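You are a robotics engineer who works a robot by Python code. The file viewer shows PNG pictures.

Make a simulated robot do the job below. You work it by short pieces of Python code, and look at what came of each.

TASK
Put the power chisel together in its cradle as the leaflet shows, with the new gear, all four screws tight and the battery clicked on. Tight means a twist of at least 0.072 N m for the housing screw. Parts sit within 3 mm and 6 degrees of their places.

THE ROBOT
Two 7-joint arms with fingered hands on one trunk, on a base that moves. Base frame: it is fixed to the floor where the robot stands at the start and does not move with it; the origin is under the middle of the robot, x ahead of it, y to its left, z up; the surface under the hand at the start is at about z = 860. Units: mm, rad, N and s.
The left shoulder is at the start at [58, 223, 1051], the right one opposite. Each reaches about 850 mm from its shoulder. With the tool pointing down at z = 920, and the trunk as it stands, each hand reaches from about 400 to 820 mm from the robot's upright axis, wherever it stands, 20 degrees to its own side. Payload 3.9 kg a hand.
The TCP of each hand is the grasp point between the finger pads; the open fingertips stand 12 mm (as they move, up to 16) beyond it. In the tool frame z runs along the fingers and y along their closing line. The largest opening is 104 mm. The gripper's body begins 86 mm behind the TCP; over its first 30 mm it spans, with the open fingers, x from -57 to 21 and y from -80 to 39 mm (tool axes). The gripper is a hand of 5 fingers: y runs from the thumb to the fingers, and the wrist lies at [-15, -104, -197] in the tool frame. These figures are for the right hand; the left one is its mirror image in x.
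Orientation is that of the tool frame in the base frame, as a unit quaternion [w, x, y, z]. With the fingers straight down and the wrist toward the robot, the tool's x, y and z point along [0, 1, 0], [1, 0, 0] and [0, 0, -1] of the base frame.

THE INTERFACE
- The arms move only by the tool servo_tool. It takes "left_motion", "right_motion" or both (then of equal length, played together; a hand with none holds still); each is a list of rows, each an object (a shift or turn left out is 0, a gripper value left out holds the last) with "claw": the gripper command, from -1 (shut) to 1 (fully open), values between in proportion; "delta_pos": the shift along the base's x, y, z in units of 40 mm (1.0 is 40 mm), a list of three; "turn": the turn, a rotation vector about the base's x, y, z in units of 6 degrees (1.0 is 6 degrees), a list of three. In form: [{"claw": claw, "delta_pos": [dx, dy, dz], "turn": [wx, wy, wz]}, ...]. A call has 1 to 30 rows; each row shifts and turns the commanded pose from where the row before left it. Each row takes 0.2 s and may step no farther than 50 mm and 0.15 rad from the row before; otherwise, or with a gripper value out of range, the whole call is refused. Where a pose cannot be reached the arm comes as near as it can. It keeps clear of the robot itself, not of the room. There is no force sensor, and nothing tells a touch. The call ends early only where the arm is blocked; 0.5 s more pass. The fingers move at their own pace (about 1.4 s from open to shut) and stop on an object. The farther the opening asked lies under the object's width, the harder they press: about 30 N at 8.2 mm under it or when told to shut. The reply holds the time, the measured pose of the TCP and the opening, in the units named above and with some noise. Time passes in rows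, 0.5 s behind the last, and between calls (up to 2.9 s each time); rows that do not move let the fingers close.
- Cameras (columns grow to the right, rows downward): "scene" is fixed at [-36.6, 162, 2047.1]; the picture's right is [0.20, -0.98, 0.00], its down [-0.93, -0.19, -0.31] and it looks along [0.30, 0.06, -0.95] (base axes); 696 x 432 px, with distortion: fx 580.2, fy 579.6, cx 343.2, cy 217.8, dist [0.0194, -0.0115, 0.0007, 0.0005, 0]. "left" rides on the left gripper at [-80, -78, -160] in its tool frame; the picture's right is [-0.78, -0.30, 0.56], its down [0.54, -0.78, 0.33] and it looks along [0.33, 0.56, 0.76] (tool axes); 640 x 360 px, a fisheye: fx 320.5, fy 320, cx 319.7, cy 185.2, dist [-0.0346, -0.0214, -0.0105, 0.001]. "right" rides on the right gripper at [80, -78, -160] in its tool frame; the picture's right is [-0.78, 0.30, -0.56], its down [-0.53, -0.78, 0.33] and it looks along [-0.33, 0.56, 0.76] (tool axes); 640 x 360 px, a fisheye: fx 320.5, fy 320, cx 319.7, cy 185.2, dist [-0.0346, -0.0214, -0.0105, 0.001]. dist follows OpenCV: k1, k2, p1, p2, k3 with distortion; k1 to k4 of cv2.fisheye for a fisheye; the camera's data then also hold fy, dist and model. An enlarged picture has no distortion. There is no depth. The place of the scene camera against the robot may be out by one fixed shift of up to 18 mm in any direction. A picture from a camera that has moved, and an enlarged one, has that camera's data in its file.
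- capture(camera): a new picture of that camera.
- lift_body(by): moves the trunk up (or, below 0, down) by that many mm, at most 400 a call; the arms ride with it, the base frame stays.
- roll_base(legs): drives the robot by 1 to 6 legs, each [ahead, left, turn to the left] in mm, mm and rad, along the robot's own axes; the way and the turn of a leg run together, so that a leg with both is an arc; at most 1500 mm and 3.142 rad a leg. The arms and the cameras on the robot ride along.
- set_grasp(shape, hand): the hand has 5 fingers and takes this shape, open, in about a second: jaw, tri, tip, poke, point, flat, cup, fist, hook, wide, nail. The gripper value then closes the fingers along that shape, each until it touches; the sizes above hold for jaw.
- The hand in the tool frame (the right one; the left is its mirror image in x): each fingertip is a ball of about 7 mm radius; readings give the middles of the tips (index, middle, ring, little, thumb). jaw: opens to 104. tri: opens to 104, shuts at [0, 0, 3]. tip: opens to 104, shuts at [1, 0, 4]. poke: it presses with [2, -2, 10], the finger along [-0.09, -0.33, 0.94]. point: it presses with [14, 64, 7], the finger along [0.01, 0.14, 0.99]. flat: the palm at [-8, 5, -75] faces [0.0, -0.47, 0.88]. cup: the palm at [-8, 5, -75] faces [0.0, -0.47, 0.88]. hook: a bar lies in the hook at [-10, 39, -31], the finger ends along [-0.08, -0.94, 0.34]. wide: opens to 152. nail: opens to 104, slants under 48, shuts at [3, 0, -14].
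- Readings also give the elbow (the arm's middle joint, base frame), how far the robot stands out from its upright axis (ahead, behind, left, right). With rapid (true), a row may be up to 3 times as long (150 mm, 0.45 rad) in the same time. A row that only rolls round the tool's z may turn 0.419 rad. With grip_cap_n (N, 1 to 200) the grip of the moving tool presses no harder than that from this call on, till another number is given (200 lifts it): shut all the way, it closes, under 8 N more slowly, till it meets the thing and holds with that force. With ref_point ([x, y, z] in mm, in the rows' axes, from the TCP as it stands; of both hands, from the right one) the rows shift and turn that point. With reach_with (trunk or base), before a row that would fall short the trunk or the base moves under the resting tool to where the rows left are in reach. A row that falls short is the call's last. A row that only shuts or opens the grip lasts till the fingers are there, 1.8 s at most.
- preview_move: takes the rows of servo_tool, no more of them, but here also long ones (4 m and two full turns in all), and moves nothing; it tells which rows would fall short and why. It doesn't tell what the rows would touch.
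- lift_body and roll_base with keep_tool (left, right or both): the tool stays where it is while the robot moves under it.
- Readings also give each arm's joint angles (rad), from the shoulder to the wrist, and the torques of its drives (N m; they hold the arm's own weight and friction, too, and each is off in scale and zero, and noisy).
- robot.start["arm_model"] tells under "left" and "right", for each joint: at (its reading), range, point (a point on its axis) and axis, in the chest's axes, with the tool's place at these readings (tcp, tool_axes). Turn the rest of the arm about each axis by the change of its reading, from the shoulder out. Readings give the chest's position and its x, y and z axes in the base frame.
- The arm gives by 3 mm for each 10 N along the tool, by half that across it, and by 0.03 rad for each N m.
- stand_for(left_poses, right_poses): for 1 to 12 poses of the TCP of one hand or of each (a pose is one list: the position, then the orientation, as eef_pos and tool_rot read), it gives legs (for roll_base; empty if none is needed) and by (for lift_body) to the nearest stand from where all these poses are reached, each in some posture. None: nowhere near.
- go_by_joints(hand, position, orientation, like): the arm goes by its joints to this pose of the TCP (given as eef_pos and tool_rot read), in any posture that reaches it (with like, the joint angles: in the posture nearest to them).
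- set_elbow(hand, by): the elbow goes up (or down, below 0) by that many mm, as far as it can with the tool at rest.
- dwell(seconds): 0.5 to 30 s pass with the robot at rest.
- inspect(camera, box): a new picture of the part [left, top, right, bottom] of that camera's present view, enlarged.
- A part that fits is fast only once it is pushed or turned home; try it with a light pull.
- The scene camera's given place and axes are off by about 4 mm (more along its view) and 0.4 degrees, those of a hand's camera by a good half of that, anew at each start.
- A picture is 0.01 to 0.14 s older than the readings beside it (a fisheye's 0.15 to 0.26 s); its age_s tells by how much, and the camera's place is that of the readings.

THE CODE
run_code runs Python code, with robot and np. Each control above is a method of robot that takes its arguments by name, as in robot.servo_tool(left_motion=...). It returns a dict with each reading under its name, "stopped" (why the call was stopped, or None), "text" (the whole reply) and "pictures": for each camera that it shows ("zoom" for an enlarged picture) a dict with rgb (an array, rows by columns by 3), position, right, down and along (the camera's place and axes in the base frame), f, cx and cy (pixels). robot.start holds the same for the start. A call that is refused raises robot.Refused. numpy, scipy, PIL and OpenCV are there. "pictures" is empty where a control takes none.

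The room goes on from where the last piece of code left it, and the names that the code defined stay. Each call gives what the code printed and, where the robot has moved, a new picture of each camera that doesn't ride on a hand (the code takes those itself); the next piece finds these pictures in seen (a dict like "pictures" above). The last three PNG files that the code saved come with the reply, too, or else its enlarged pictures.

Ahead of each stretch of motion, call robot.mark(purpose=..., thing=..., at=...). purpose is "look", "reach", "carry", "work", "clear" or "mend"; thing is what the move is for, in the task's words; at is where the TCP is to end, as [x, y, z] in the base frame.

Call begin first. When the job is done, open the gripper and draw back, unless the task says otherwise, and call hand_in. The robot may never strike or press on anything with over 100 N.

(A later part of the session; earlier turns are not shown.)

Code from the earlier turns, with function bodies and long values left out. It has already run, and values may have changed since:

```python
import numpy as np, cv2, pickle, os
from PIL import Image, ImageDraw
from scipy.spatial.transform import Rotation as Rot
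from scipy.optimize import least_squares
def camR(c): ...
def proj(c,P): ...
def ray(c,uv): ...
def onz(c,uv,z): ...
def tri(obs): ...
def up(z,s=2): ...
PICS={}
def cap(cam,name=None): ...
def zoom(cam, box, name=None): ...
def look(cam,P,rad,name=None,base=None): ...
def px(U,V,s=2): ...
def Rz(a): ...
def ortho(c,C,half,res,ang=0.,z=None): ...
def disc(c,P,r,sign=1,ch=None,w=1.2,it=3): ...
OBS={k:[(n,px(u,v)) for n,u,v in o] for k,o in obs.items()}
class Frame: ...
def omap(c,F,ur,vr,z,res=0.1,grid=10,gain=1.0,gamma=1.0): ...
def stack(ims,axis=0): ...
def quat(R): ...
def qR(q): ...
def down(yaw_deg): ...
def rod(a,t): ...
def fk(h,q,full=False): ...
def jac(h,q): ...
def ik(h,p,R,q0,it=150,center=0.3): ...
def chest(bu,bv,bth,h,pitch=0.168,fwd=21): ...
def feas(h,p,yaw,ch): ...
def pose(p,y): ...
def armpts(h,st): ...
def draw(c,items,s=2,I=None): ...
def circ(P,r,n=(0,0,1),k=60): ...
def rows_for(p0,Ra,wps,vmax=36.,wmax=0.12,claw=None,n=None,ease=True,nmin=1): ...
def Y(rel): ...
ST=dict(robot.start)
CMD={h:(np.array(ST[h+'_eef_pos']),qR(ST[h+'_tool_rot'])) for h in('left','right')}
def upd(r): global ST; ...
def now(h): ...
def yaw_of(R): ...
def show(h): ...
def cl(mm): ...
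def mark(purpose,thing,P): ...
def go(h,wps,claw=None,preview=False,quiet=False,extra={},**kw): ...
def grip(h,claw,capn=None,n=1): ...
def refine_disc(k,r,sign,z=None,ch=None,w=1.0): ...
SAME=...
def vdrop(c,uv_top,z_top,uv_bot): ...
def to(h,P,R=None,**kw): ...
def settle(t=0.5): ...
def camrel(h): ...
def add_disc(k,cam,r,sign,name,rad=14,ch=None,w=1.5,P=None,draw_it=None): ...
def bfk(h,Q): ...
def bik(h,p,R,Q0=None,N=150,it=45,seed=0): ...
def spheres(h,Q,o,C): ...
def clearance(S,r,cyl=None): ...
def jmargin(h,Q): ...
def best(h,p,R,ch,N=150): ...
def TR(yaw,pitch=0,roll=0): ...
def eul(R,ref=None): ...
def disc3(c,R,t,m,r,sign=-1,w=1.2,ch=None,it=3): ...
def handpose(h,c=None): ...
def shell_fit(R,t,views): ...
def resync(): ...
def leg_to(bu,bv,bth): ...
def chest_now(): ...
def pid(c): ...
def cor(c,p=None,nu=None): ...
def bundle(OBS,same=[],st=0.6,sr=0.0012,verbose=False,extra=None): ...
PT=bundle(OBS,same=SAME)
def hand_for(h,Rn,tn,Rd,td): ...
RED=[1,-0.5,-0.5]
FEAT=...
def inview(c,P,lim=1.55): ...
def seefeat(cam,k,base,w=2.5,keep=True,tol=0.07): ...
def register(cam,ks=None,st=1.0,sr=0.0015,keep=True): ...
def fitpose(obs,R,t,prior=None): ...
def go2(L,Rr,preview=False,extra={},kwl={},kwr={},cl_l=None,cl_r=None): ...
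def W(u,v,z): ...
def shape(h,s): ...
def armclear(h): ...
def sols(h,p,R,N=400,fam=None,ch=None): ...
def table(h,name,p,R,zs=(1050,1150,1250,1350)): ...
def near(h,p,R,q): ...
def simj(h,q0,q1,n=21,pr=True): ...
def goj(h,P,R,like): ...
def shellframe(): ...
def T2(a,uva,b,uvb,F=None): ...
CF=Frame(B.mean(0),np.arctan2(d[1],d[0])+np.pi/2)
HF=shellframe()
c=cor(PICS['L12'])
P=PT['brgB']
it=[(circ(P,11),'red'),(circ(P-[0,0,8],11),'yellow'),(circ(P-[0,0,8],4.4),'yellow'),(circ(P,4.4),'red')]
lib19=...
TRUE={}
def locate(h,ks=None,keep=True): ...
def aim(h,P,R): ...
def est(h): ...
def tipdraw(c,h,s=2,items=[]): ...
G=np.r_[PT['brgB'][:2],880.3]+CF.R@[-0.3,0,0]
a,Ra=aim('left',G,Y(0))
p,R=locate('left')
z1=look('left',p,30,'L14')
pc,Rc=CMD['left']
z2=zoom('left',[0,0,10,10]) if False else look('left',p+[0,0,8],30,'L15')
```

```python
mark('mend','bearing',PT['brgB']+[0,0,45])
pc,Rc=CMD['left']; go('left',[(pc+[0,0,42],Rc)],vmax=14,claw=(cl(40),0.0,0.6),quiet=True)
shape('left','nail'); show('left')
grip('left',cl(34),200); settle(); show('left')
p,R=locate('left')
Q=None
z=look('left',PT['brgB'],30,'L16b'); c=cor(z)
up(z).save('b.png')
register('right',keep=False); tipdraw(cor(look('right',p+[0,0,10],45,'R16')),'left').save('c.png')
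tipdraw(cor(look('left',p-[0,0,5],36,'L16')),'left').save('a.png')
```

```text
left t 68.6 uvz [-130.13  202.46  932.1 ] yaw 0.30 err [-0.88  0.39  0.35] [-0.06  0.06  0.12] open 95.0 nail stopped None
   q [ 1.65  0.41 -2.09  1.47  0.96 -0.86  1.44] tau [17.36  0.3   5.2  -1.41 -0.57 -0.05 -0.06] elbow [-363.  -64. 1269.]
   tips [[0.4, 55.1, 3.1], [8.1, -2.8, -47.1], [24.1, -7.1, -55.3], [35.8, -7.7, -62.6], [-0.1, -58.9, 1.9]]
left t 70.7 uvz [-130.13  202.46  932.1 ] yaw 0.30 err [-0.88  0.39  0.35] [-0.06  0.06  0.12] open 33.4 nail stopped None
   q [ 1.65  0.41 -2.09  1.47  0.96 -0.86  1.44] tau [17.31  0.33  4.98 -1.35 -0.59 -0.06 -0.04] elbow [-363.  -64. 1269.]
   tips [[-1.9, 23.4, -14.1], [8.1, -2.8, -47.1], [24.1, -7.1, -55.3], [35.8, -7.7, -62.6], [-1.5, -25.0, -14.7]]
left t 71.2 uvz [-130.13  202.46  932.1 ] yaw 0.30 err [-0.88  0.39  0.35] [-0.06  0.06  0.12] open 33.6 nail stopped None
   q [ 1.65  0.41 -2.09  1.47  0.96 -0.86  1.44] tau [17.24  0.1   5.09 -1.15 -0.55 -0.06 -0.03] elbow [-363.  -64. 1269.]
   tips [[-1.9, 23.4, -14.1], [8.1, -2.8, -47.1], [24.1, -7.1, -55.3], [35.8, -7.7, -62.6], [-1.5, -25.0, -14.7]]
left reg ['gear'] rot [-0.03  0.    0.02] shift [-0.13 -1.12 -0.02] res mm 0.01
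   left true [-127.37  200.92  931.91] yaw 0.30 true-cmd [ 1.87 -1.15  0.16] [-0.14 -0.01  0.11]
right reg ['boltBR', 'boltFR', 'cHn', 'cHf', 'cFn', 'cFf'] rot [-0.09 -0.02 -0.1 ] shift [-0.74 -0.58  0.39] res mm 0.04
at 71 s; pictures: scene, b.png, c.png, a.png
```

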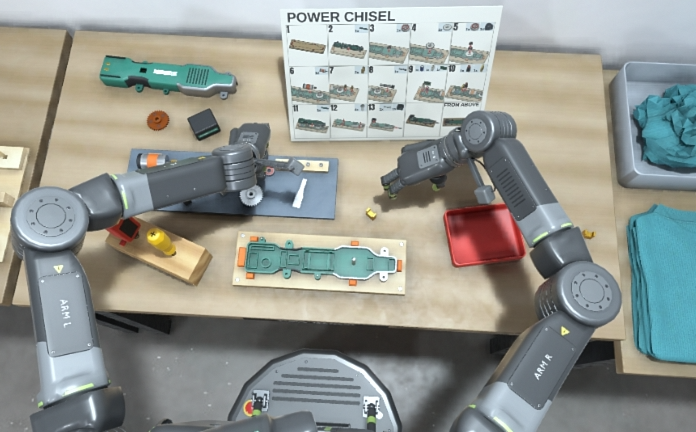

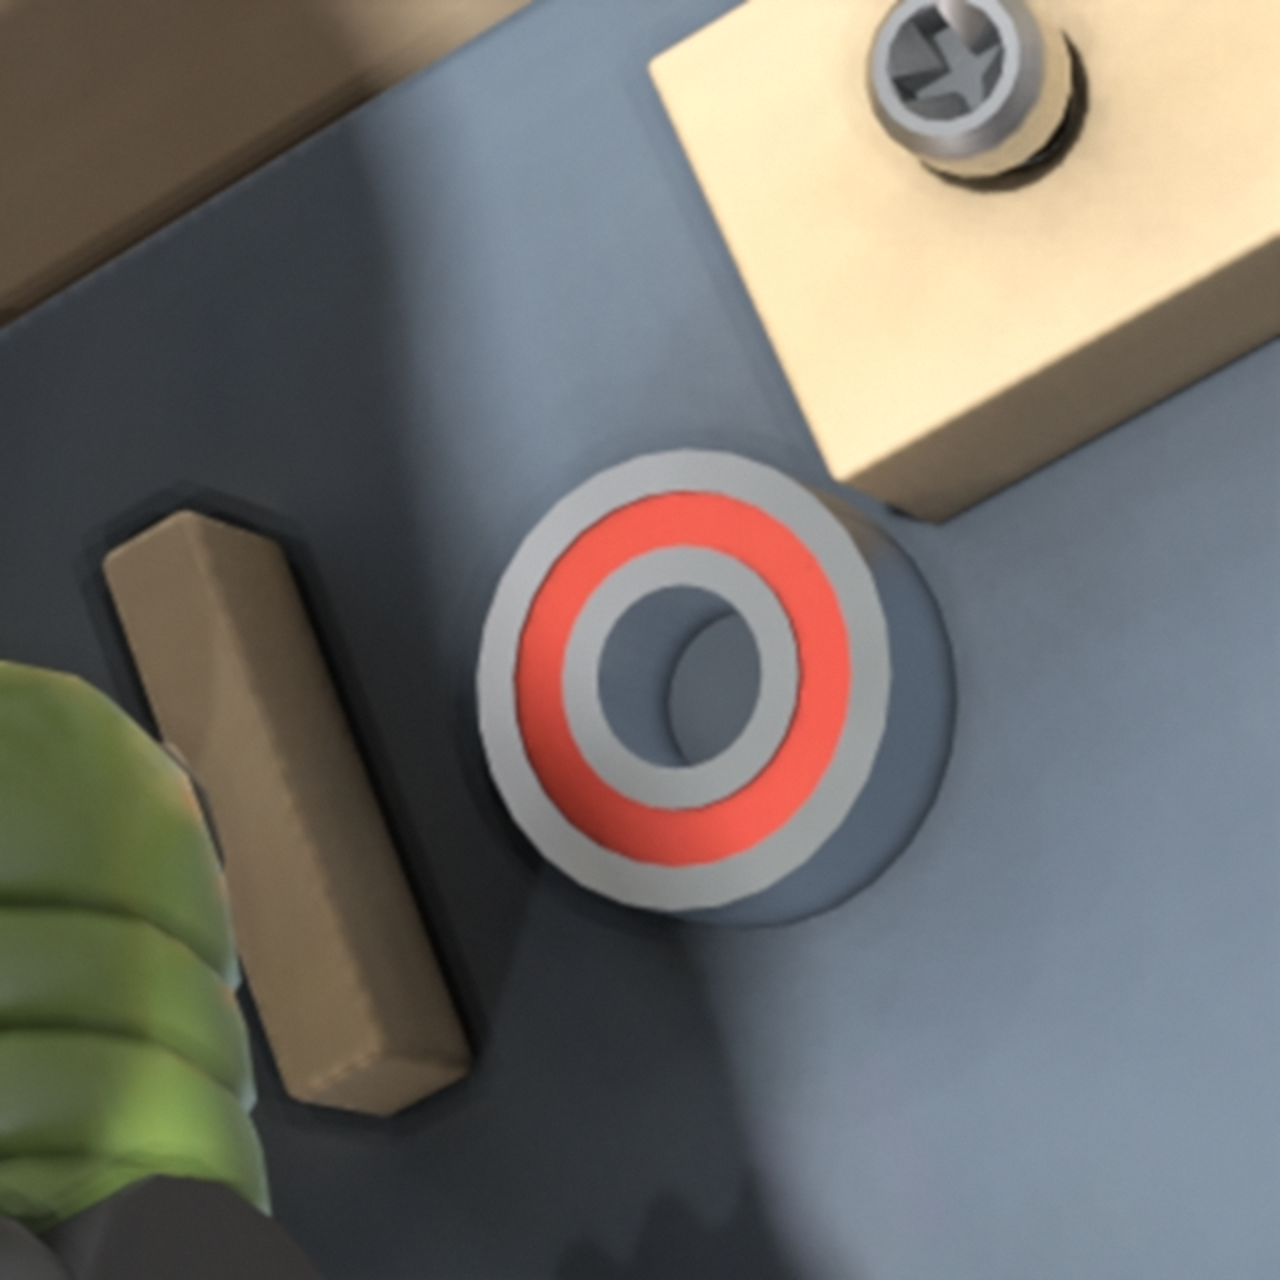

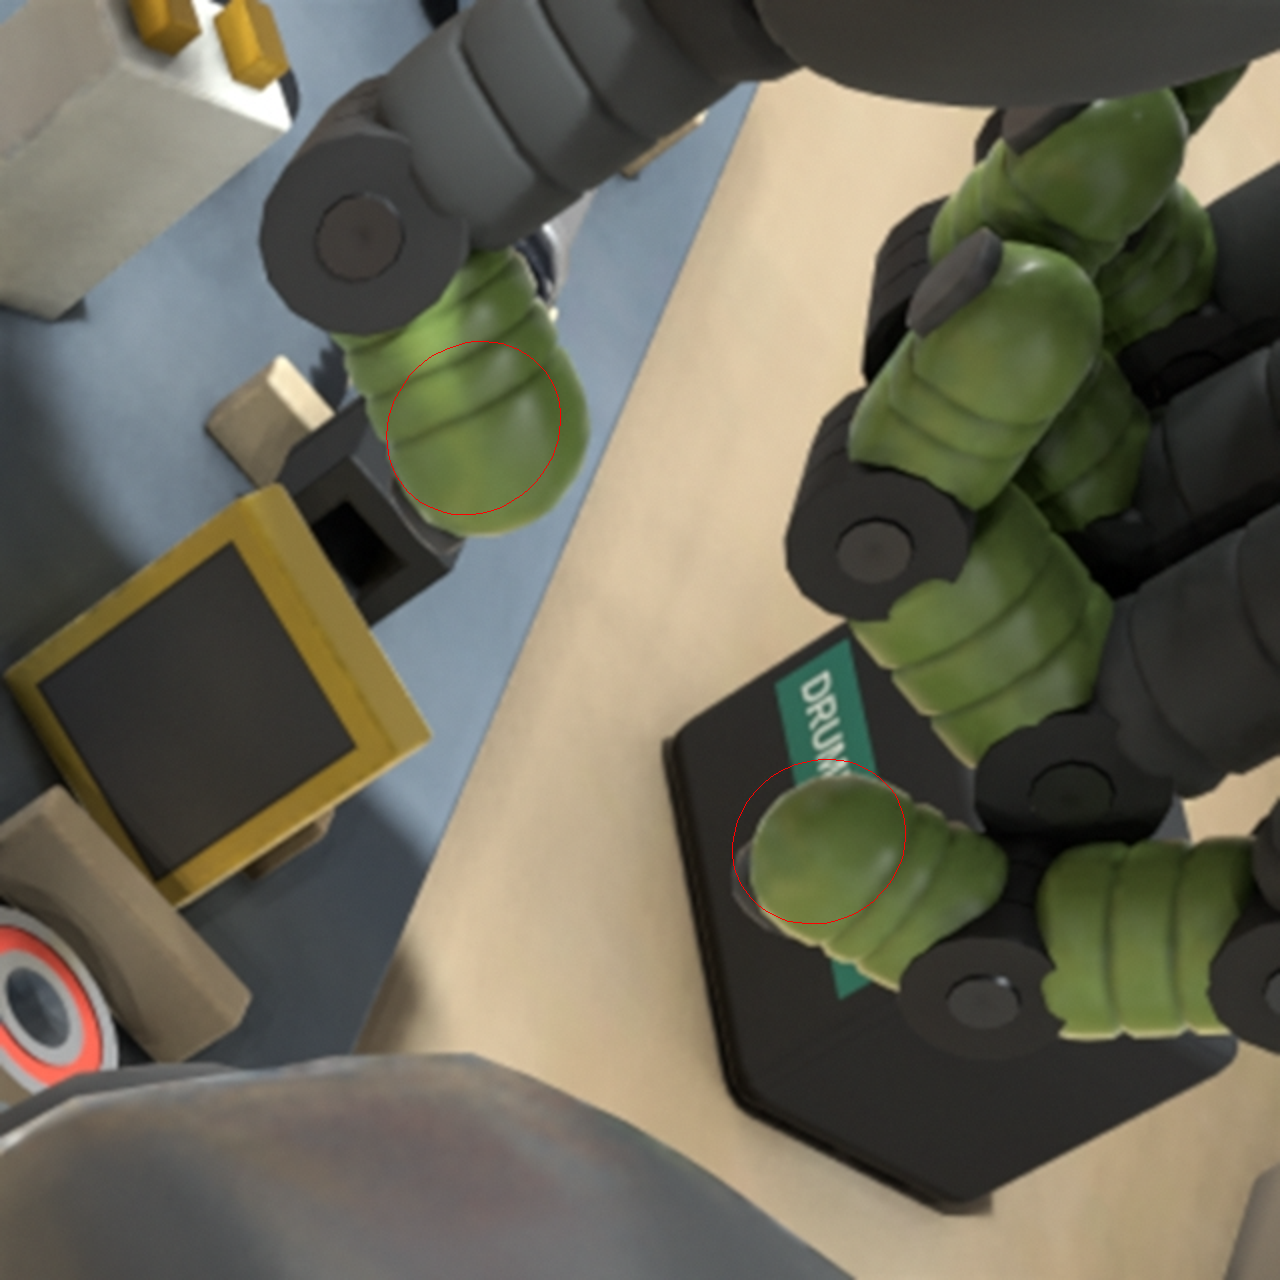

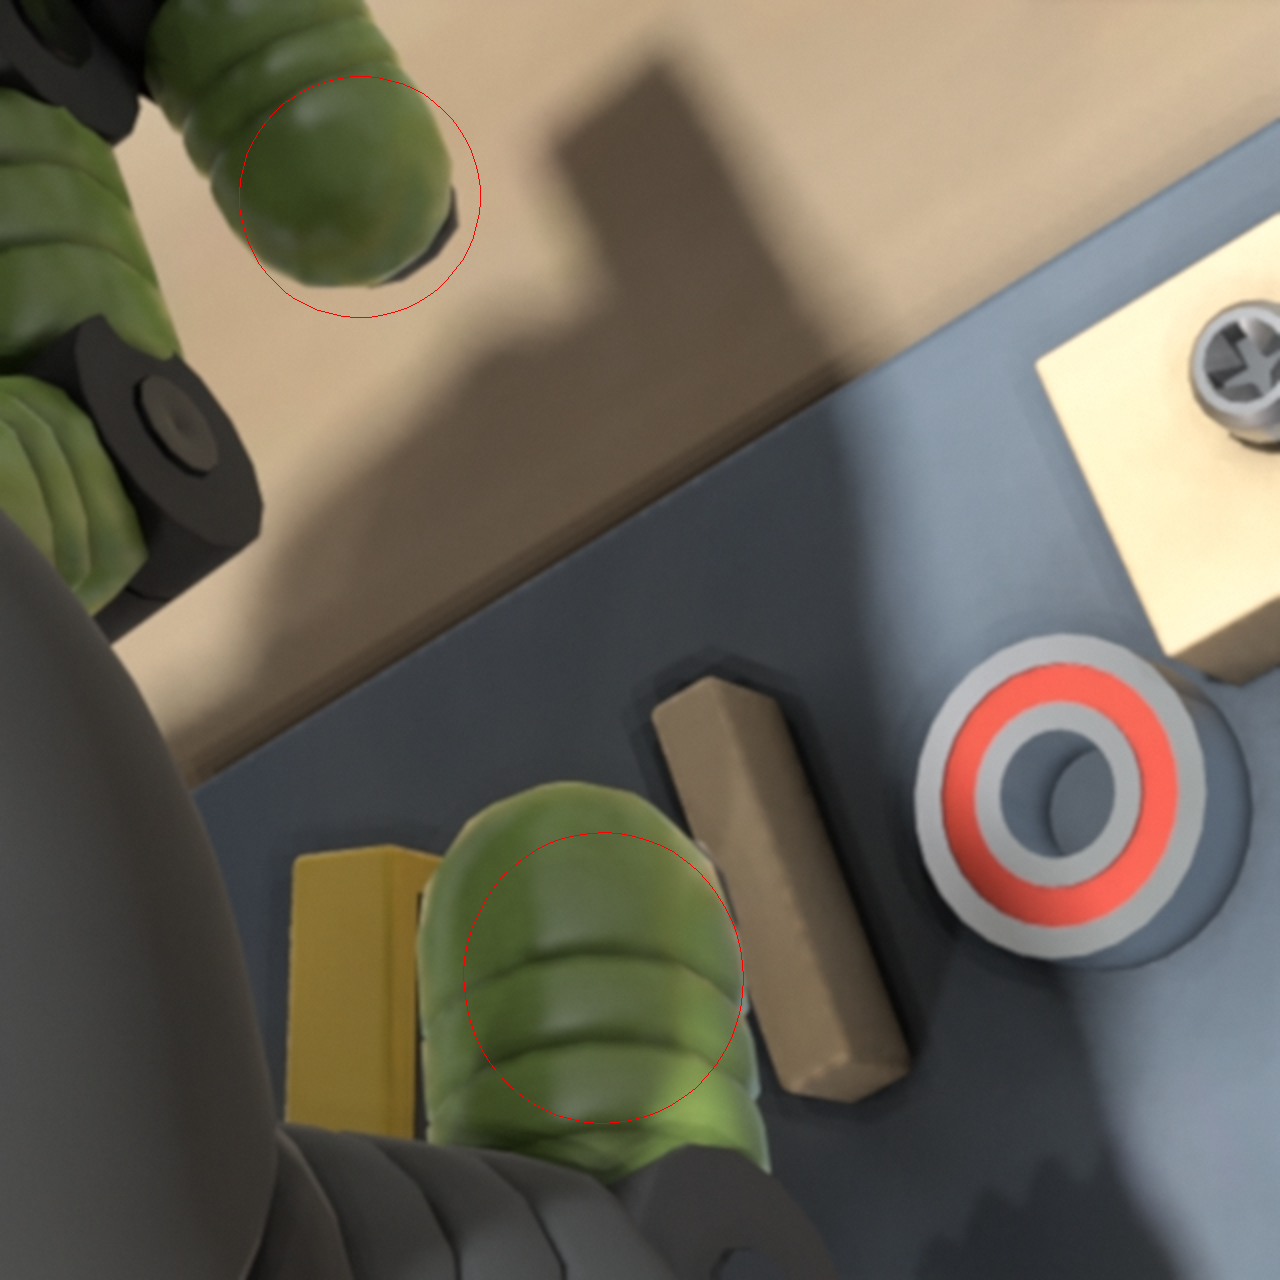

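```python
p,R=est('left')
P,e=tri([(cor(PICS['L16']),px(177,425)),(cor(PICS['R16']),px(875,550))]); print('middle DIP',R.T@(P-p),e)
c=cor(PICS['L16b']); Q,r_,res=disc(c,onz(c,px(683,678),877.6),8.92,1,RED); print(CF.l(Q),r_,res); BRG=Q
def virt(c,P,half,upv=(0,0,1),n=640,gamma=1.0):
    """re-render as seen by a camera aimed at P with the vertical upright"""
    a=P-c['position']; d=np.linalg.norm(a); a/=d; r=np.cross(a,upv); r/=np.linalg.norm(r); dn=np.cross(a,r)
    v={'position':c['position'],'right':r,'down':dn,'along':a,'f':n/2/half*d,'cx':(n-1)/2,'cy':(n-1)/2,'cam':c['cam']}
    g=np.stack(np.meshgrid(np.arange(n),np.arange(n)),-1).astype(float); uv=proj(c,c['position']+ray(v,g)*100).astype(np.float32)
    im=cv2.remap(c['rgb'],uv[...,0],uv[...,1],cv2.INTER_CUBIC)
    v['rgb']=im if gamma==1 else ((im/255.)**gamma*255).astype(np.uint8); return v
import inspect as _i
M=p+R@np.array([0,0,-20.]); v=virt(cor(look('right',M,40)),M,42,n=1280,gamma=0.75)
it=[(np.array([p+R@np.array([0,y,z]) for y in(-50,50)]),'cyan') for z in(-7.5,-14.4,-25,-35)]
tipdraw(v,'left',s=1,items=it).save('a.png')
```

```text
middle DIP [  3.     5.37 -31.58] [0.16 0.16]
[-125.15  197.59  877.6 ] 8.96580334281816 0.030611678869022718
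at 71 s; pictures: a.png
```

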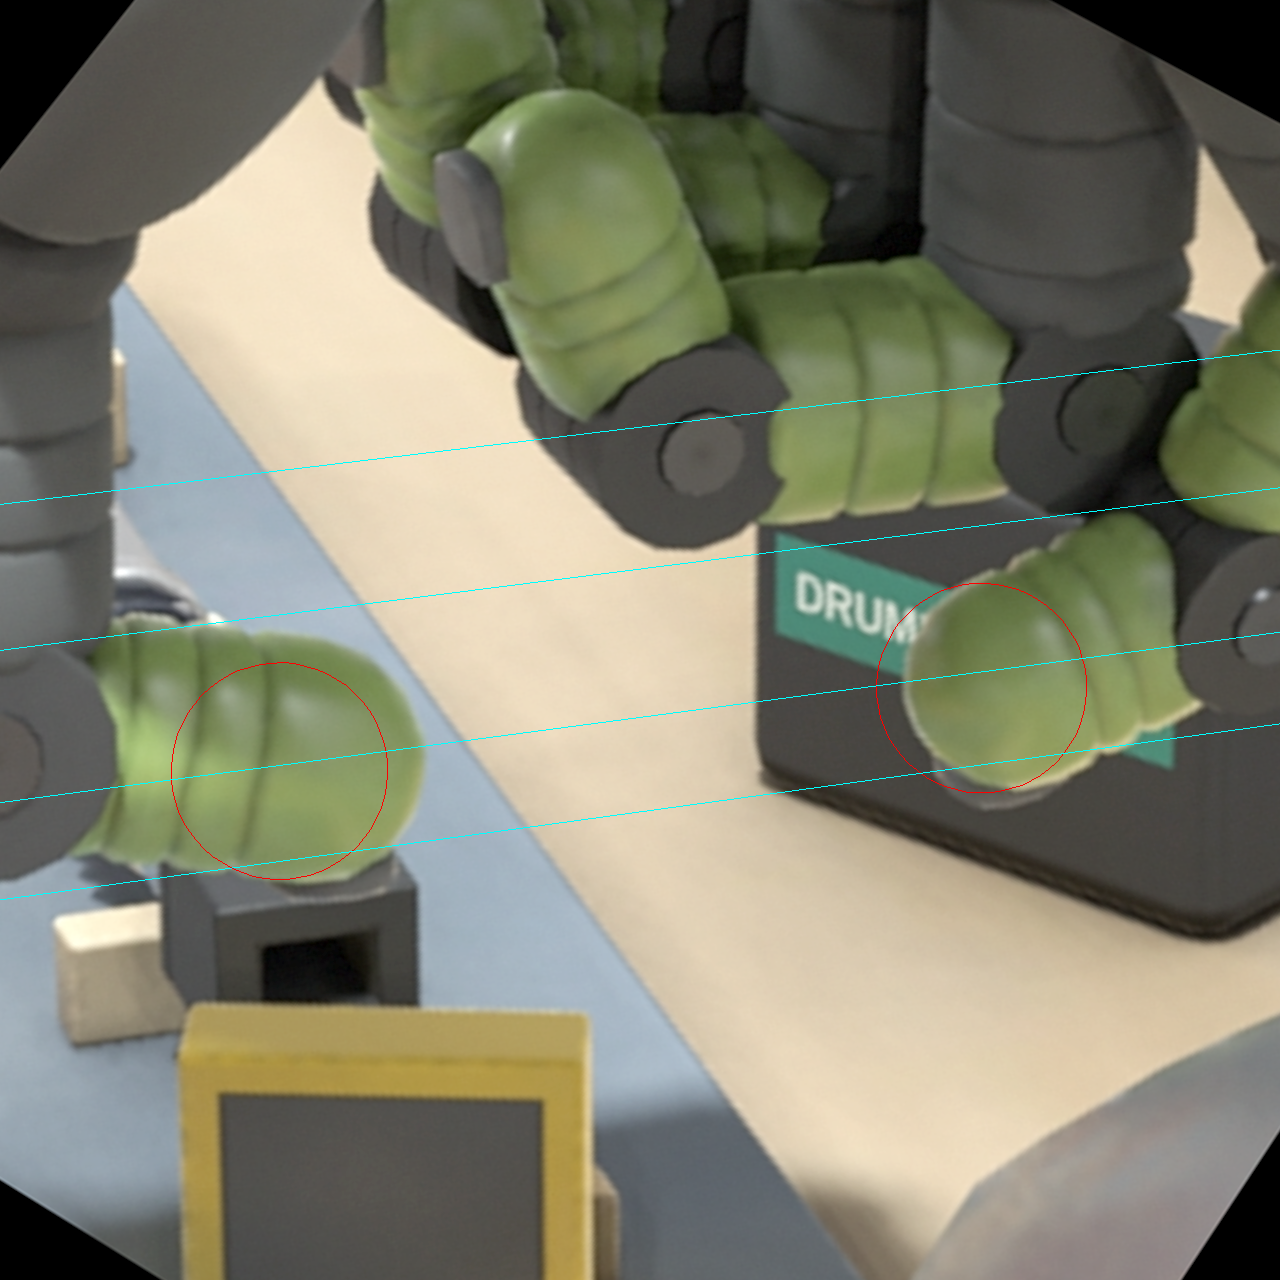

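```python
import inspect as _i
open('lib.py','a').write(r'''
def virt(c,P,half,upv=(0,0,1),n=640,gamma=1.0):
    a=P-c['position']; d=np.linalg.norm(a); a/=d; r=np.cross(a,upv); r/=np.linalg.norm(r); dn=np.cross(a,r)
    v={'position':c['position'],'right':r,'down':dn,'along':a,'f':n/2/half*d,'cx':(n-1)/2,'cy':(n-1)/2,'cam':c['cam']}
    g=np.stack(np.meshgrid(np.arange(n),np.arange(n)),-1).astype(float); uv=proj(c,c['position']+ray(v,g)*100).astype(np.float32)
    im=cv2.remap(c['rgb'],uv[...,0],uv[...,1],cv2.INTER_CUBIC)
    v['rgb']=im if gamma==1 else ((im/255.)**gamma*255).astype(np.uint8); return v
def vlook(cam,P,half,n=640,gamma=1.0,name=None):
    P=np.asarray(P,float); return virt(cor(look(cam,P,half*1.15,name)),P,half,n=n,gamma=gamma,upv=(0,0,1) if cam!='scene' else CF.R[:,1])
''')
exec(open('lib.py').read().split('def virt')[-1].join(['def virt','']))
NAILP=np.array([-2,0.5,-14.4])
Rg=TR(0,0,6); G=np.r_[BRG[:2],877.2]-Rg@NAILP
mark('reach','bearing',G)
a,Ra=aim('left',G,Rg)
go('left',[(a+[0,0,22],Ra),(a+[0,0,4],Ra)],vmax=12,wmax=0.03,quiet=True)
go('left',[(a,Ra)],vmax=2,quiet=True); settle(); show('left')
PT['brgB']=BRG; FEAT['brgB']=(8.92,1,RED); OBS['brgB0']=OBS.pop('brgB'); SAME=[[('brgB0' if k=='brgB' else k) for k in g] for g in SAME]; PT['brgB0']=PT['brgB']
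p,R=locate('left',keep=False); print(CF.l(p+R@NAILP))
register('right',keep=False)
stack([up(vlook('left',BRG,32),1),up(vlook('right',BRG+[0,0,12],45,gamma=0.75),1)],1).save('a.png')
```

```text
left t 75.1 uvz [-130.04  197.4   862.7 ] yaw -0.10 err [ 0.47 -0.84 -0.23] [-0.05 -0.17  0.01] open 34.4 nail stopped None
   q [ 1.52  0.32 -2.15  1.36  0.84 -0.87  1.5 ] tau [15.83  0.19  3.62 -0.65 -0.3  -0.37 -0.12] elbow [-332.  -57. 1229.]
   tips [[-1.9, 23.4, -14.1], [8.1, -2.8, -47.1], [24.1, -7.1, -55.3], [35.8, -7.7, -62.6], [-1.5, -25.0, -14.7]]
left reg ['gear', 'brgB'] rot [ 0.05 -0.04  0.08] shift [-0.12 -0.15 -1.86] res mm 0.07
   left true [-128.46  198.03  862.05] yaw 0.08 true-cmd [ 2.05 -0.21 -0.88] [ 0.14 -0.14  0.2 ]
[-125.    198.47  876.17]
right reg ['gear', 'boltBR', 'boltFR', 'cHn', 'cHf', 'cFn', 'cFf'] rot [-0.27 -0.08 -0.14] shift [-0.89  0.19  0.47] res mm 0.44
at 75 s; pictures: scene, a.png
```

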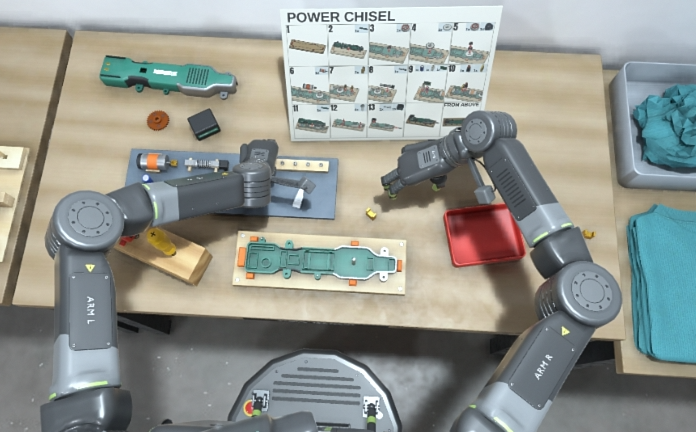

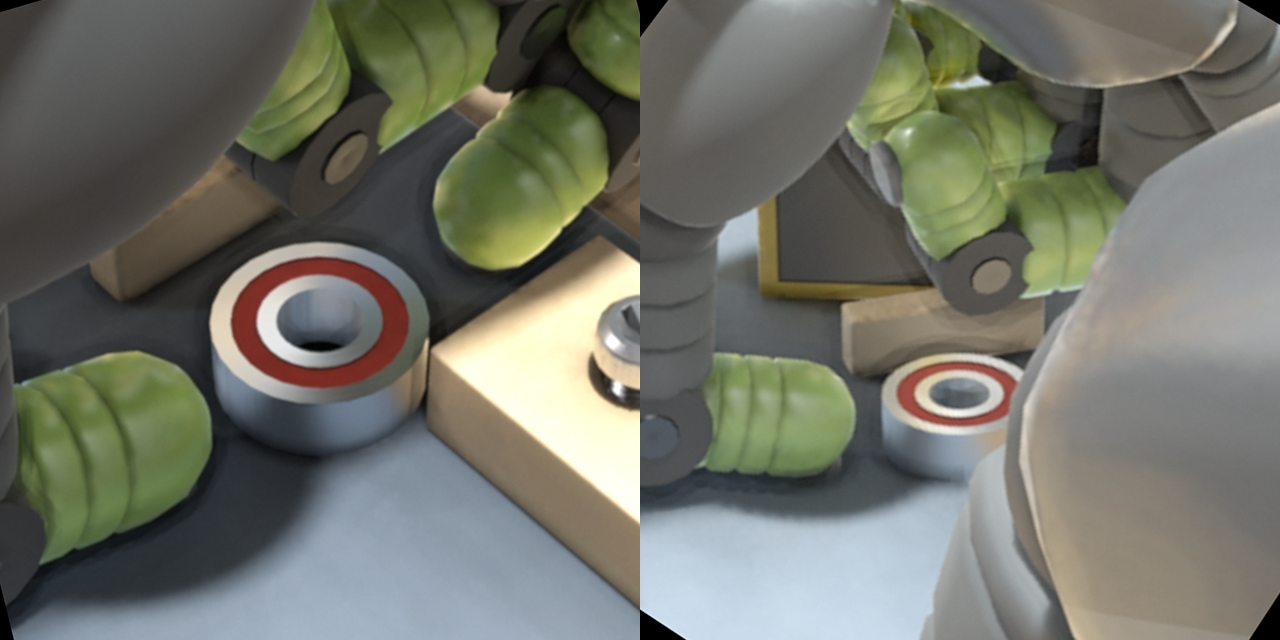

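```python
FEAT.pop('brgB')
grip('left',-1,5); settle(); show('left')
a1=stack([up(vlook('left',BRG,28),1),up(vlook('right',BRG+[0,0,5],32,gamma=0.75),1)],1)
mark('carry','bearing',PT['pin'])
pc,Rc=CMD['left']; go('left',[(pc+[0,0,12],Rc)],vmax=8,quiet=True); settle(); show('left')
a2=stack([up(vlook('left',BRG+[0,0,10],28),1),up(vlook('right',BRG+[0,0,10],32,gamma=0.75),1)],1)
stack([a1,a2]).save('a.png')
```

```text
left t 76.4 uvz [-130.49  197.77  862.5 ] yaw -0.10 err [ 0.02 -0.48 -0.43] [-0.05 -0.17  0.01] open 16.5 nail stopped None
   q [ 1.52  0.32 -2.15  1.36  0.84 -0.87  1.5 ] tau [15.62  0.23  3.69 -0.82 -0.31 -0.14 -0.02] elbow [-331.  -58. 1226.]
   tips [[-2.5, 14.2, -13.6], [7.6, -2.8, -47.5], [25.2, -7.4, -55.9], [35.5, -8.3, -63.0], [-2.1, -18.9, -14.6]]
left t 76.9 uvz [-130.41  198.36  863.4 ] yaw -0.10 err [0.1  0.12 0.47] [-0.05 -0.17  0.01] open 14.9 nail stopped None
   q [ 1.52  0.32 -2.15  1.36  0.84 -0.87  1.5 ] tau [15.53  0.29  3.7  -0.52 -0.26 -0.13 -0.07] elbow [-332.  -59. 1228.]
   tips [[-2.5, 14.2, -13.6], [7.7, -2.7, -52.9], [25.7, -6.7, -60.5], [36.5, -7.7, -66.0], [-2.8, -16.1, -15.4]]
left t 78.4 uvz [-129.58  198.55  874.8 ] yaw -0.10 err [ 0.93  0.3  -0.13] [-0.05 -0.17  0.01] open 13.6 nail stopped None
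   q [ 1.55  0.33 -2.14  1.38  0.85 -0.89  1.48] tau [17.43  0.66  4.46 -1.07 -0.62 -0.24 -0.01] elbow [-331.  -57. 1234.]
   tips [[-4.4, 13.7, -12.6], [7.5, -2.3, -57.3], [24.4, -4.7, -64.2], [37.5, -5.7, -69.2], [-2.8, -16.1, -15.4]]
at 78 s; pictures: scene, a.png
```

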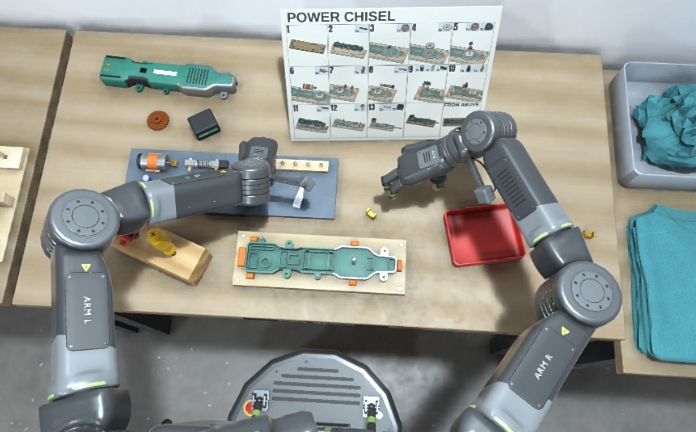

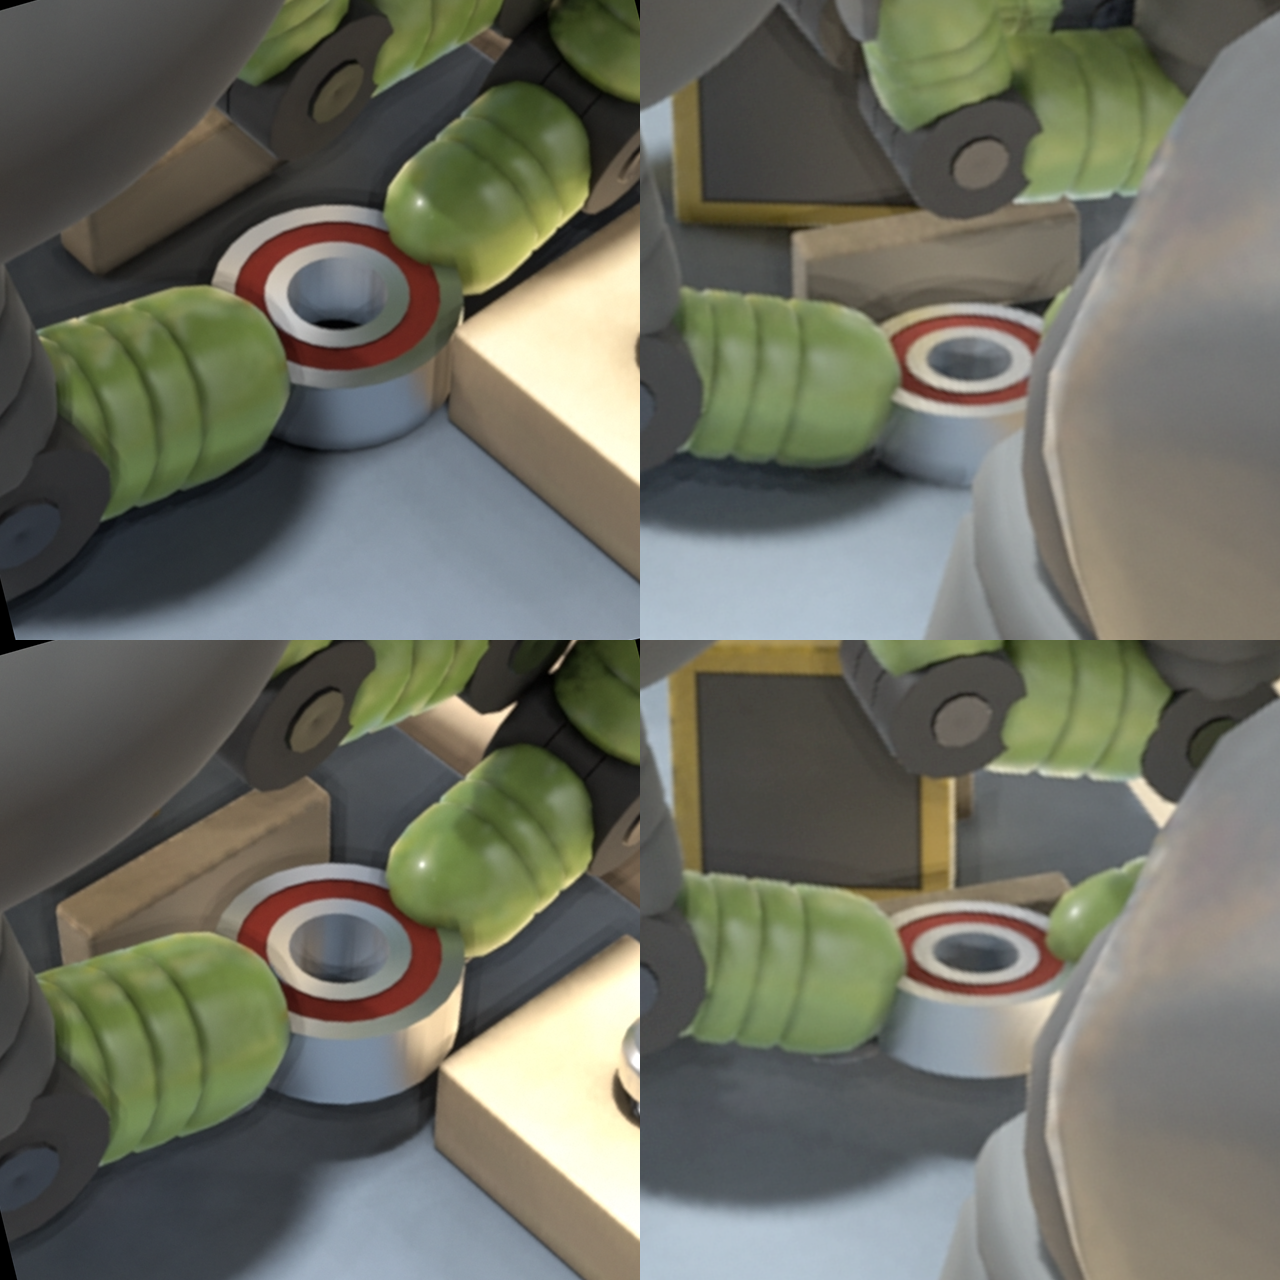

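```python
lib20=r'''
def seg(a,b,step=0.8,trim=0.8,**kw):
    a=np.array(a,float); b=np.array(b,float); L=np.linalg.norm(b-a); t=(b-a)/L; s=np.linspace(trim,L-trim,max(3,int((L-2*trim)/step)))
    return dict(P=a+s[:,None]*t,T=np.tile(t,(len(s),1)),**kw)
def arc(c,r,a0=0,a1=360,ax=2,n=None,**kw):
    n=n or max(12,int(r*np.radians(a1-a0)/0.6)); t=np.radians(np.linspace(a0,a1,n,endpoint=False)); e=np.eye(3); e1,e2=e[(ax+1)%3],e[(ax+2)%3]
    N=np.cos(t)[:,None]*e1+np.sin(t)[:,None]*e2
    return dict(P=np.array(c,float)+r*N,T=-np.sin(t)[:,None]*e1+np.cos(t)[:,None]*e2,N=N,**kw)
def box_edges(lo,hi,eye,only=None,**kw):
    """edges of a box that the eye (model axes) sees"""
    lo=np.array(lo,float); hi=np.array(hi,float); out=[]
    for a in range(3):
        b,c=(a+1)%3,(a+2)%3
        for sb in(0,1):
            for sc in(0,1):
                p=np.zeros(3); p[b]=(lo,hi)[sb][b]; p[c]=(lo,hi)[sc][c]; q=p.copy(); p[a]=lo[a]; q[a]=hi[a]
                vb=(eye[b]-p[b])*(2*sb-1)>0; vc=(eye[c]-p[c])*(2*sc-1)>0
                if (vb or vc) and (only is None or only(p,q,vb and vc)): out.append(seg(p,q,**kw))
    return out
def isfinger(rgb):
    r,g,b=rgb[...,0],rgb[...,1],rgb[...,2]; return (g>1.06*r)&(g>1.22*b)&(r>1.05*b)
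def edge_meas(c,E,R,t,w,mask=True,gmin=2.0):
    if '_g' not in c: c['_g']=cv2.GaussianBlur((255*(c['rgb']/255.)**0.7).astype(np.float32),(0,0),0.8); c['_r']=c['rgb'].astype(np.float32)
    H,Wd=c['rgb'].shape[:2]; out=[]
    for ie,e in enumerate(E):
        P=e['P']@R.T+t; T=e['T']@R.T; uv=proj(c,P); d=proj(c,P+0.05*T)-uv; d/=np.linalg.norm(d,axis=1,keepdims=True); n=np.c_[d[:,1],-d[:,0]]
        if 'N' in e: n*=np.sign(((proj(c,P+0.05*e['N']@R.T)-uv)*n).sum(1))[:,None]
        s=np.linalg.norm(proj(c,P+camR(c)[:,0]*0.1)-uv,axis=1)/0.1; ww=min(w,e.get('w',9)); k=np.linspace(-ww-0.3,ww+0.3,int((ww+0.3)*2/0.04)|1)
        v=0
        for o in(-0.25,0,0.25):
            m=(uv[:,None]+s[:,None,None]*(k[None,:,None]*n[:,None]+o*d[:,None])).astype(np.float32); v=v+cv2.remap(c['_g'],m[...,0],m[...,1],cv2.INTER_LINEAR)/3
        g=np.gradient(cv2.GaussianBlur(v,(0,0),sigmaX=1.5,sigmaY=0.01),axis=1)/(k[1]-k[0])
        mag=np.maximum(g@np.array(e['ch'],np.float32),0) if 'ch' in e else np.linalg.norm(g,axis=2)/1.7
        sc=mag*np.exp(-0.5*(k/ww)**2); sc[:,:3]=0; sc[:,-3:]=0
        pk=(mag>=np.roll(mag,1,1))&(mag>=np.roll(mag,-1,1)); j=(sc*pk).argmax(1); j=np.clip(j,1,len(k)-2); i=np.arange(len(j))
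        y0,y1,y2=mag[i,j-1],mag[i,j],mag[i,j+1]; off=k[j]+(k[1]-k[0])*np.clip(0.5*(y0-y2)/np.minimum(y0-2*y1+y2,-1e-6),-1,1)
        ok=(y1>gmin*5)&(uv[:,0]>8)&(uv[:,0]<Wd-8)&(uv[:,1]>8)&(uv[:,1]<H-8)&pk[i,j]
        if mask:
            mm=(uv[:,None]+s[:,None,None]*(off[:,None]+np.array([-0.6,0.6]))[...,None]*n[:,None]).astype(np.float32)
            ok&=~isfinger(cv2.remap(c['_r'],mm[...,0],mm[...,1],cv2.INTER_LINEAR)).any(1)
        for a in np.where(ok)[0]: out.append((ie,a,uv[a]+s[a]*off[a]*n[a],n[a],s[a],min(1,y1[a]/40)*e.get('wt',1)))
    return out
def edgefit(cams,model,R,t,par=(),psd=(),prior=(0.2,0.2,0.2,5,5,5),ws=(2,1.2,0.6,0.4),mask=True,quiet=False,Rp=None):
    """model(eye,par,cam)->edges in the part's axes. prior: sd of turn (about the part's axes) and shift (cradle axes)"""
    par=np.array(par,float); R0_,t0_,p0_=R.copy(),np.array(t,float),par.copy(); x=np.zeros(6+len(par)); sd=np.r_[prior,psd]
    def un(x): return R0_@Rot.from_rotvec(x[:3]).as_matrix(),t0_+CF.R@x[3:6],p0_+x[6:]
    for w in ws:
        R,t,par=un(x); eyes=[R.T@(c['position']-t) for c in cams]; E0=[model(e,par,c['cam']) for c,e in zip(cams,eyes)]
        M=[edge_meas(c,E,R,t,w,mask) for c,E in zip(cams,E0)]
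        D=[]
        for c,E,m,e in zip(cams,E0,M,eyes):
            if not m: continue
            P0=np.array([E[a[0]]['P'][a[1]] for a in m]); dP=[]
            for i in range(len(par)):
                pp=par.copy(); pp[i]+=1e-3; E2=model(e,pp,c['cam'])
                dP.append(np.array([(E2[a[0]]['P'][a[1]] if len(E2[a[0]]['P'])==len(E[a[0]]['P']) else E[a[0]]['P'][a[1]]) for a in m])-P0)
            D.append((c,P0,np.array(dP).reshape(len(par),len(m),3)/1e-3,np.array([a[2] for a in m]),np.array([a[3] for a in m]),np.array([a[4] for a in m]),np.array([a[5] for a in m])))
        pc=par.copy(); cs=max(0.1,w/5)
        def rr(x):
            R,t,p=un(x); return [((proj(c,(P0+np.tensordot(p-pc,dP,1))@R.T+t)-uv)*n).sum(1)/s for c,P0,dP,uv,n,s,wt in D]
        def f(x):
            r=np.concatenate(rr(x)); wt=np.concatenate([d[6] for d in D])
            return np.r_[np.sqrt(wt/6)*np.sign(r)*np.sqrt(np.log1p((r/cs)**2))*cs/0.1,x/sd]
        s_=least_squares(f,x,x_scale=np.minimum(sd,np.r_[[.05]*3,[1]*(3+len(par))])); x=s_.x
    R,t,par=un(x); cov=np.sqrt(np.diag(np.linalg.pinv(s_.jac.T@s_.jac)))
    if not quiet: print('fit',CF.l(t),'ypr',eul(R),'par',par,'sd',np.degrees(cov[:3]),cov[3:],'inliers',[('%d/%d'%((np.abs(r)<0.15).sum(),len(r))) for r in rr(x)])
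    return R,t,par
def overlay(c,model,R,t,par=(),half=22,n=640,gamma=0.8,items=[],at=None):
    P=t if at is None else at
    v=virt(c,P,half,n=n,gamma=gamma,upv=(0,0,1) if c['cam']!='scene' else CF.R[:,1]); I=draw(v,items,s=1); d=ImageDraw.Draw(I)
    for e in model(R.T@(c['position']-t),np.array(par,float),c['cam']):
        for x,y in proj(v,e['P']@R.T+t): d.ellipse([x-0.8,y-0.8,x+0.8,y+0.8],fill=(255,0,255))
    return I
def facing(eye,c=(0,0)): return np.degrees(np.arctan2(eye[1]-c[1],eye[0]-c[0]))
def m_bearing(eye,par,cam):
    a=facing(eye)
    return [arc((0,0,0),8.92,ch=[-1,.5,.5]),arc((0,0,0),6.15,ch=[1,-.5,-.5]),arc((0,0,0),4.4,w=0.5,wt=0.5),arc((0,0,0),11,w=0.8,wt=0.5),arc((0,0,-8),11,a-70,a+70,w=1,wt=0.5)]
'''
open('lib.py','a').write(lib20); exec(lib20)
p,Rh=locate('left',keep=False); register('right',['boltBR','boltFR','cHn','cHf','cFn','cFf'],keep=False)
t=BRG+[0,0,11]; cams=[cor(look('left',t,20)),cor(look('right',t,20))]
R,t,_=edgefit(cams[:1],m_bearing,CF.R,t,prior=(.2,.2,1e-4,5,5,5))
R2,t2,_=edgefit(cams,m_bearing,R,t,prior=(.2,.2,1e-4,5,5,5))
stack([overlay(c,m_bearing,R,t,half=18) for c in cams],1).save('a.png')
print('in hand',Rh.T@(t-p))
```

```text
left reg ['gear'] rot [ 0.   -0.02 -0.  ] shift [ 0.72  0.13 -0.65] res mm 0.00
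   left true [-127.44  197.95  873.81] yaw -0.09 true-cmd [ 3.07 -0.29 -1.12] [-0.07 -0.12  0.03]
right reg ['boltBR', 'boltFR', 'cHn', 'cHf', 'cFn', 'cFf'] rot [-0.09 -0.03 -0.1 ] shift [-0.74 -0.46  0.39] res mm 0.03
fit [-123.15  198.97  888.64] ypr [ 0.06 -1.79 -3.87] par [] sd [0.55 0.52 0.01] [0.4  0.36 0.6 ] inliers ['226/267']
fit [-122.11  198.03  890.21] ypr [ 0.11 -2.5  -3.95] par [] sd [0.36 0.21 0.01] [0.08 0.06 0.07] inliers ['218/268', '165/282']
in hand [ -2.74   1.04 -15.2 ]
at 78 s; pictures: a.png
```

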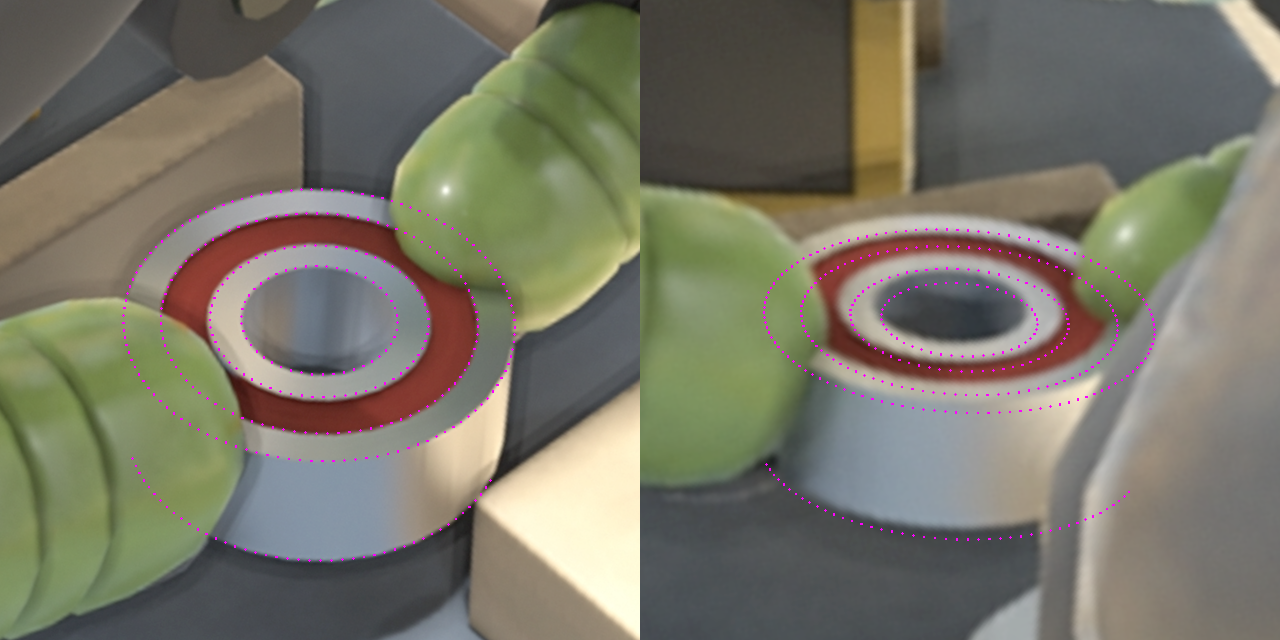

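```python
lib21=r'''
def level(R):
    """R with its z made upright by the least turn"""
    z=R[:,2]; a=np.cross(z,[0,0,1]); s=np.linalg.norm(a)
    return R if s<1e-9 else Rot.from_rotvec(a/s*np.arctan2(s,z[2])).as_matrix()@R
def cmd_for(h,Rn,tn,Rd,td):
    """commanded pose that takes the held thing from (Rn,tn) to (Rd,td)"""
    pc,Rc=CMD[h]; dR=Rd@Rn.T; p,_=est(h)
    return pc+(dR@(p-tn)+np.asarray(td)-p), dR@Rc
SHELLF=['boltBR','boltFR','boltBL','boltFL','cHn','cHf','cFn','cFf']
'''
open('lib.py','a').write(lib21); exec(lib21)
R,t=R2,t2
PIN=HF.w([135.3,0,920.1])
a,Ra=cmd_for('left',R,t,level(R),PIN+[0,0,14])
pc,Rc=CMD['left']
wps=[(pc+[0,0,45],Rc),(a+CF.R@[-70,75,22],Ra),(a+[0,0,8],Ra),(a,Ra)]
print(CF.l(a),eul(Ra,Y(0)))
go('left',wps,preview=True,vmax=30)
```

```text
[ 60.26   1.   919.11] [-0.4   8.51 -4.13]
13 rows: every row is in reach
left fingertips at the last pose, as now bent (base frame): [[246.0, 212.0, 932.0], [226.0, 214.0, 976.0], [220.0, 230.0, 985.0], [217.0, 240.0, 992.0], [216.0, 208.0, 932.0]]
at 78 s; pictures: scene
```

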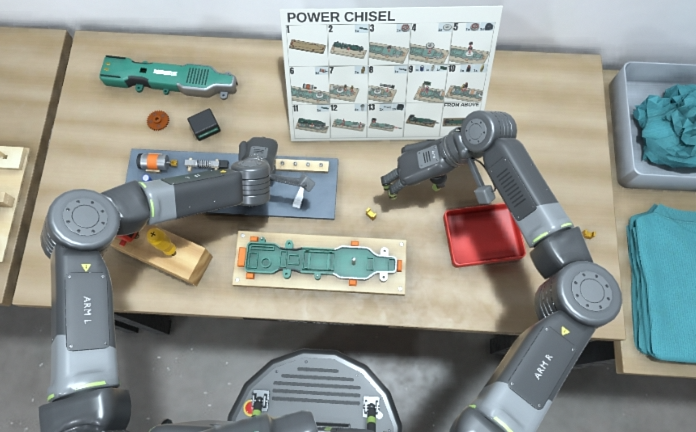

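```python
mark('carry','bearing',a)
go('left',wps,vmax=28,quiet=True); settle(); show('left')
p,Rh=locate('left'); register('right',SHELLF,keep=False)
t=PIN+[0,0,14]; cams=[cor(look('left',t-[0,0,6],24)),cor(look('right',t-[0,0,6],24))]
R,t,_=edgefit(cams,m_bearing,CF.R,t,prior=(.2,.2,1e-4,5,5,5),ws=(3,2,1.2,.6,.4))
pinit=[(circ(PIN,2.6),'cyan'),(circ(PIN-[0,0,3],4),'cyan')]
stack([overlay(c,m_bearing,R,t,half=24,items=pinit,at=t-[0,0,6]) for c in cams],1).save('a.png')
print('bore bottom - pin',CF.R.T@(t+R@[0,0,-8]-PIN))
```

```text
left t 82.2 uvz [ 59.32   1.34 918.3 ] yaw -0.15 err [-0.94  0.34 -0.81] [0.11 0.13 0.06] open 13.6 nail stopped None
   q [ 1.42 -0.05 -1.9   1.77  0.71 -1.67  1.89] tau [13.92 -1.25  4.92  0.72 -0.74 -0.61 -0.03] elbow [-207.  -51. 1195.]
   tips [[-4.0, 14.7, -13.0], [7.5, -2.3, -57.3], [24.4, -4.7, -64.2], [37.5, -5.7, -69.2], [-2.8, -16.1, -15.4]]
left reg ['boltBR', 'boltFR', 'cHn', 'cFn', 'cFf'] rot [-0.05 -0.05 -0.05] shift [-0.05 -2.15 -1.06] res mm 0.05
   left true [ 61.4   -1.18 918.32] yaw -0.17 true-cmd [ 1.14 -2.18 -0.79] [0.09 0.21 0.05]
right reg ['boltBR', 'boltFR', 'cHf', 'cFn', 'cFf'] rot [-0.07 -0.02 -0.1 ] shift [-0.69 -0.55  0.4 ] res mm 0.03
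fit [ 65.97  -1.34 932.4 ] ypr [0.02 1.53 1.35] par [] sd [0.39 0.24 0.01] [0.08 0.04 0.09] inliers ['102/120', '220/285']
bore bottom - pin [-3.62 -0.81  4.3 ]
at 82 s; pictures: scene, a.png
```

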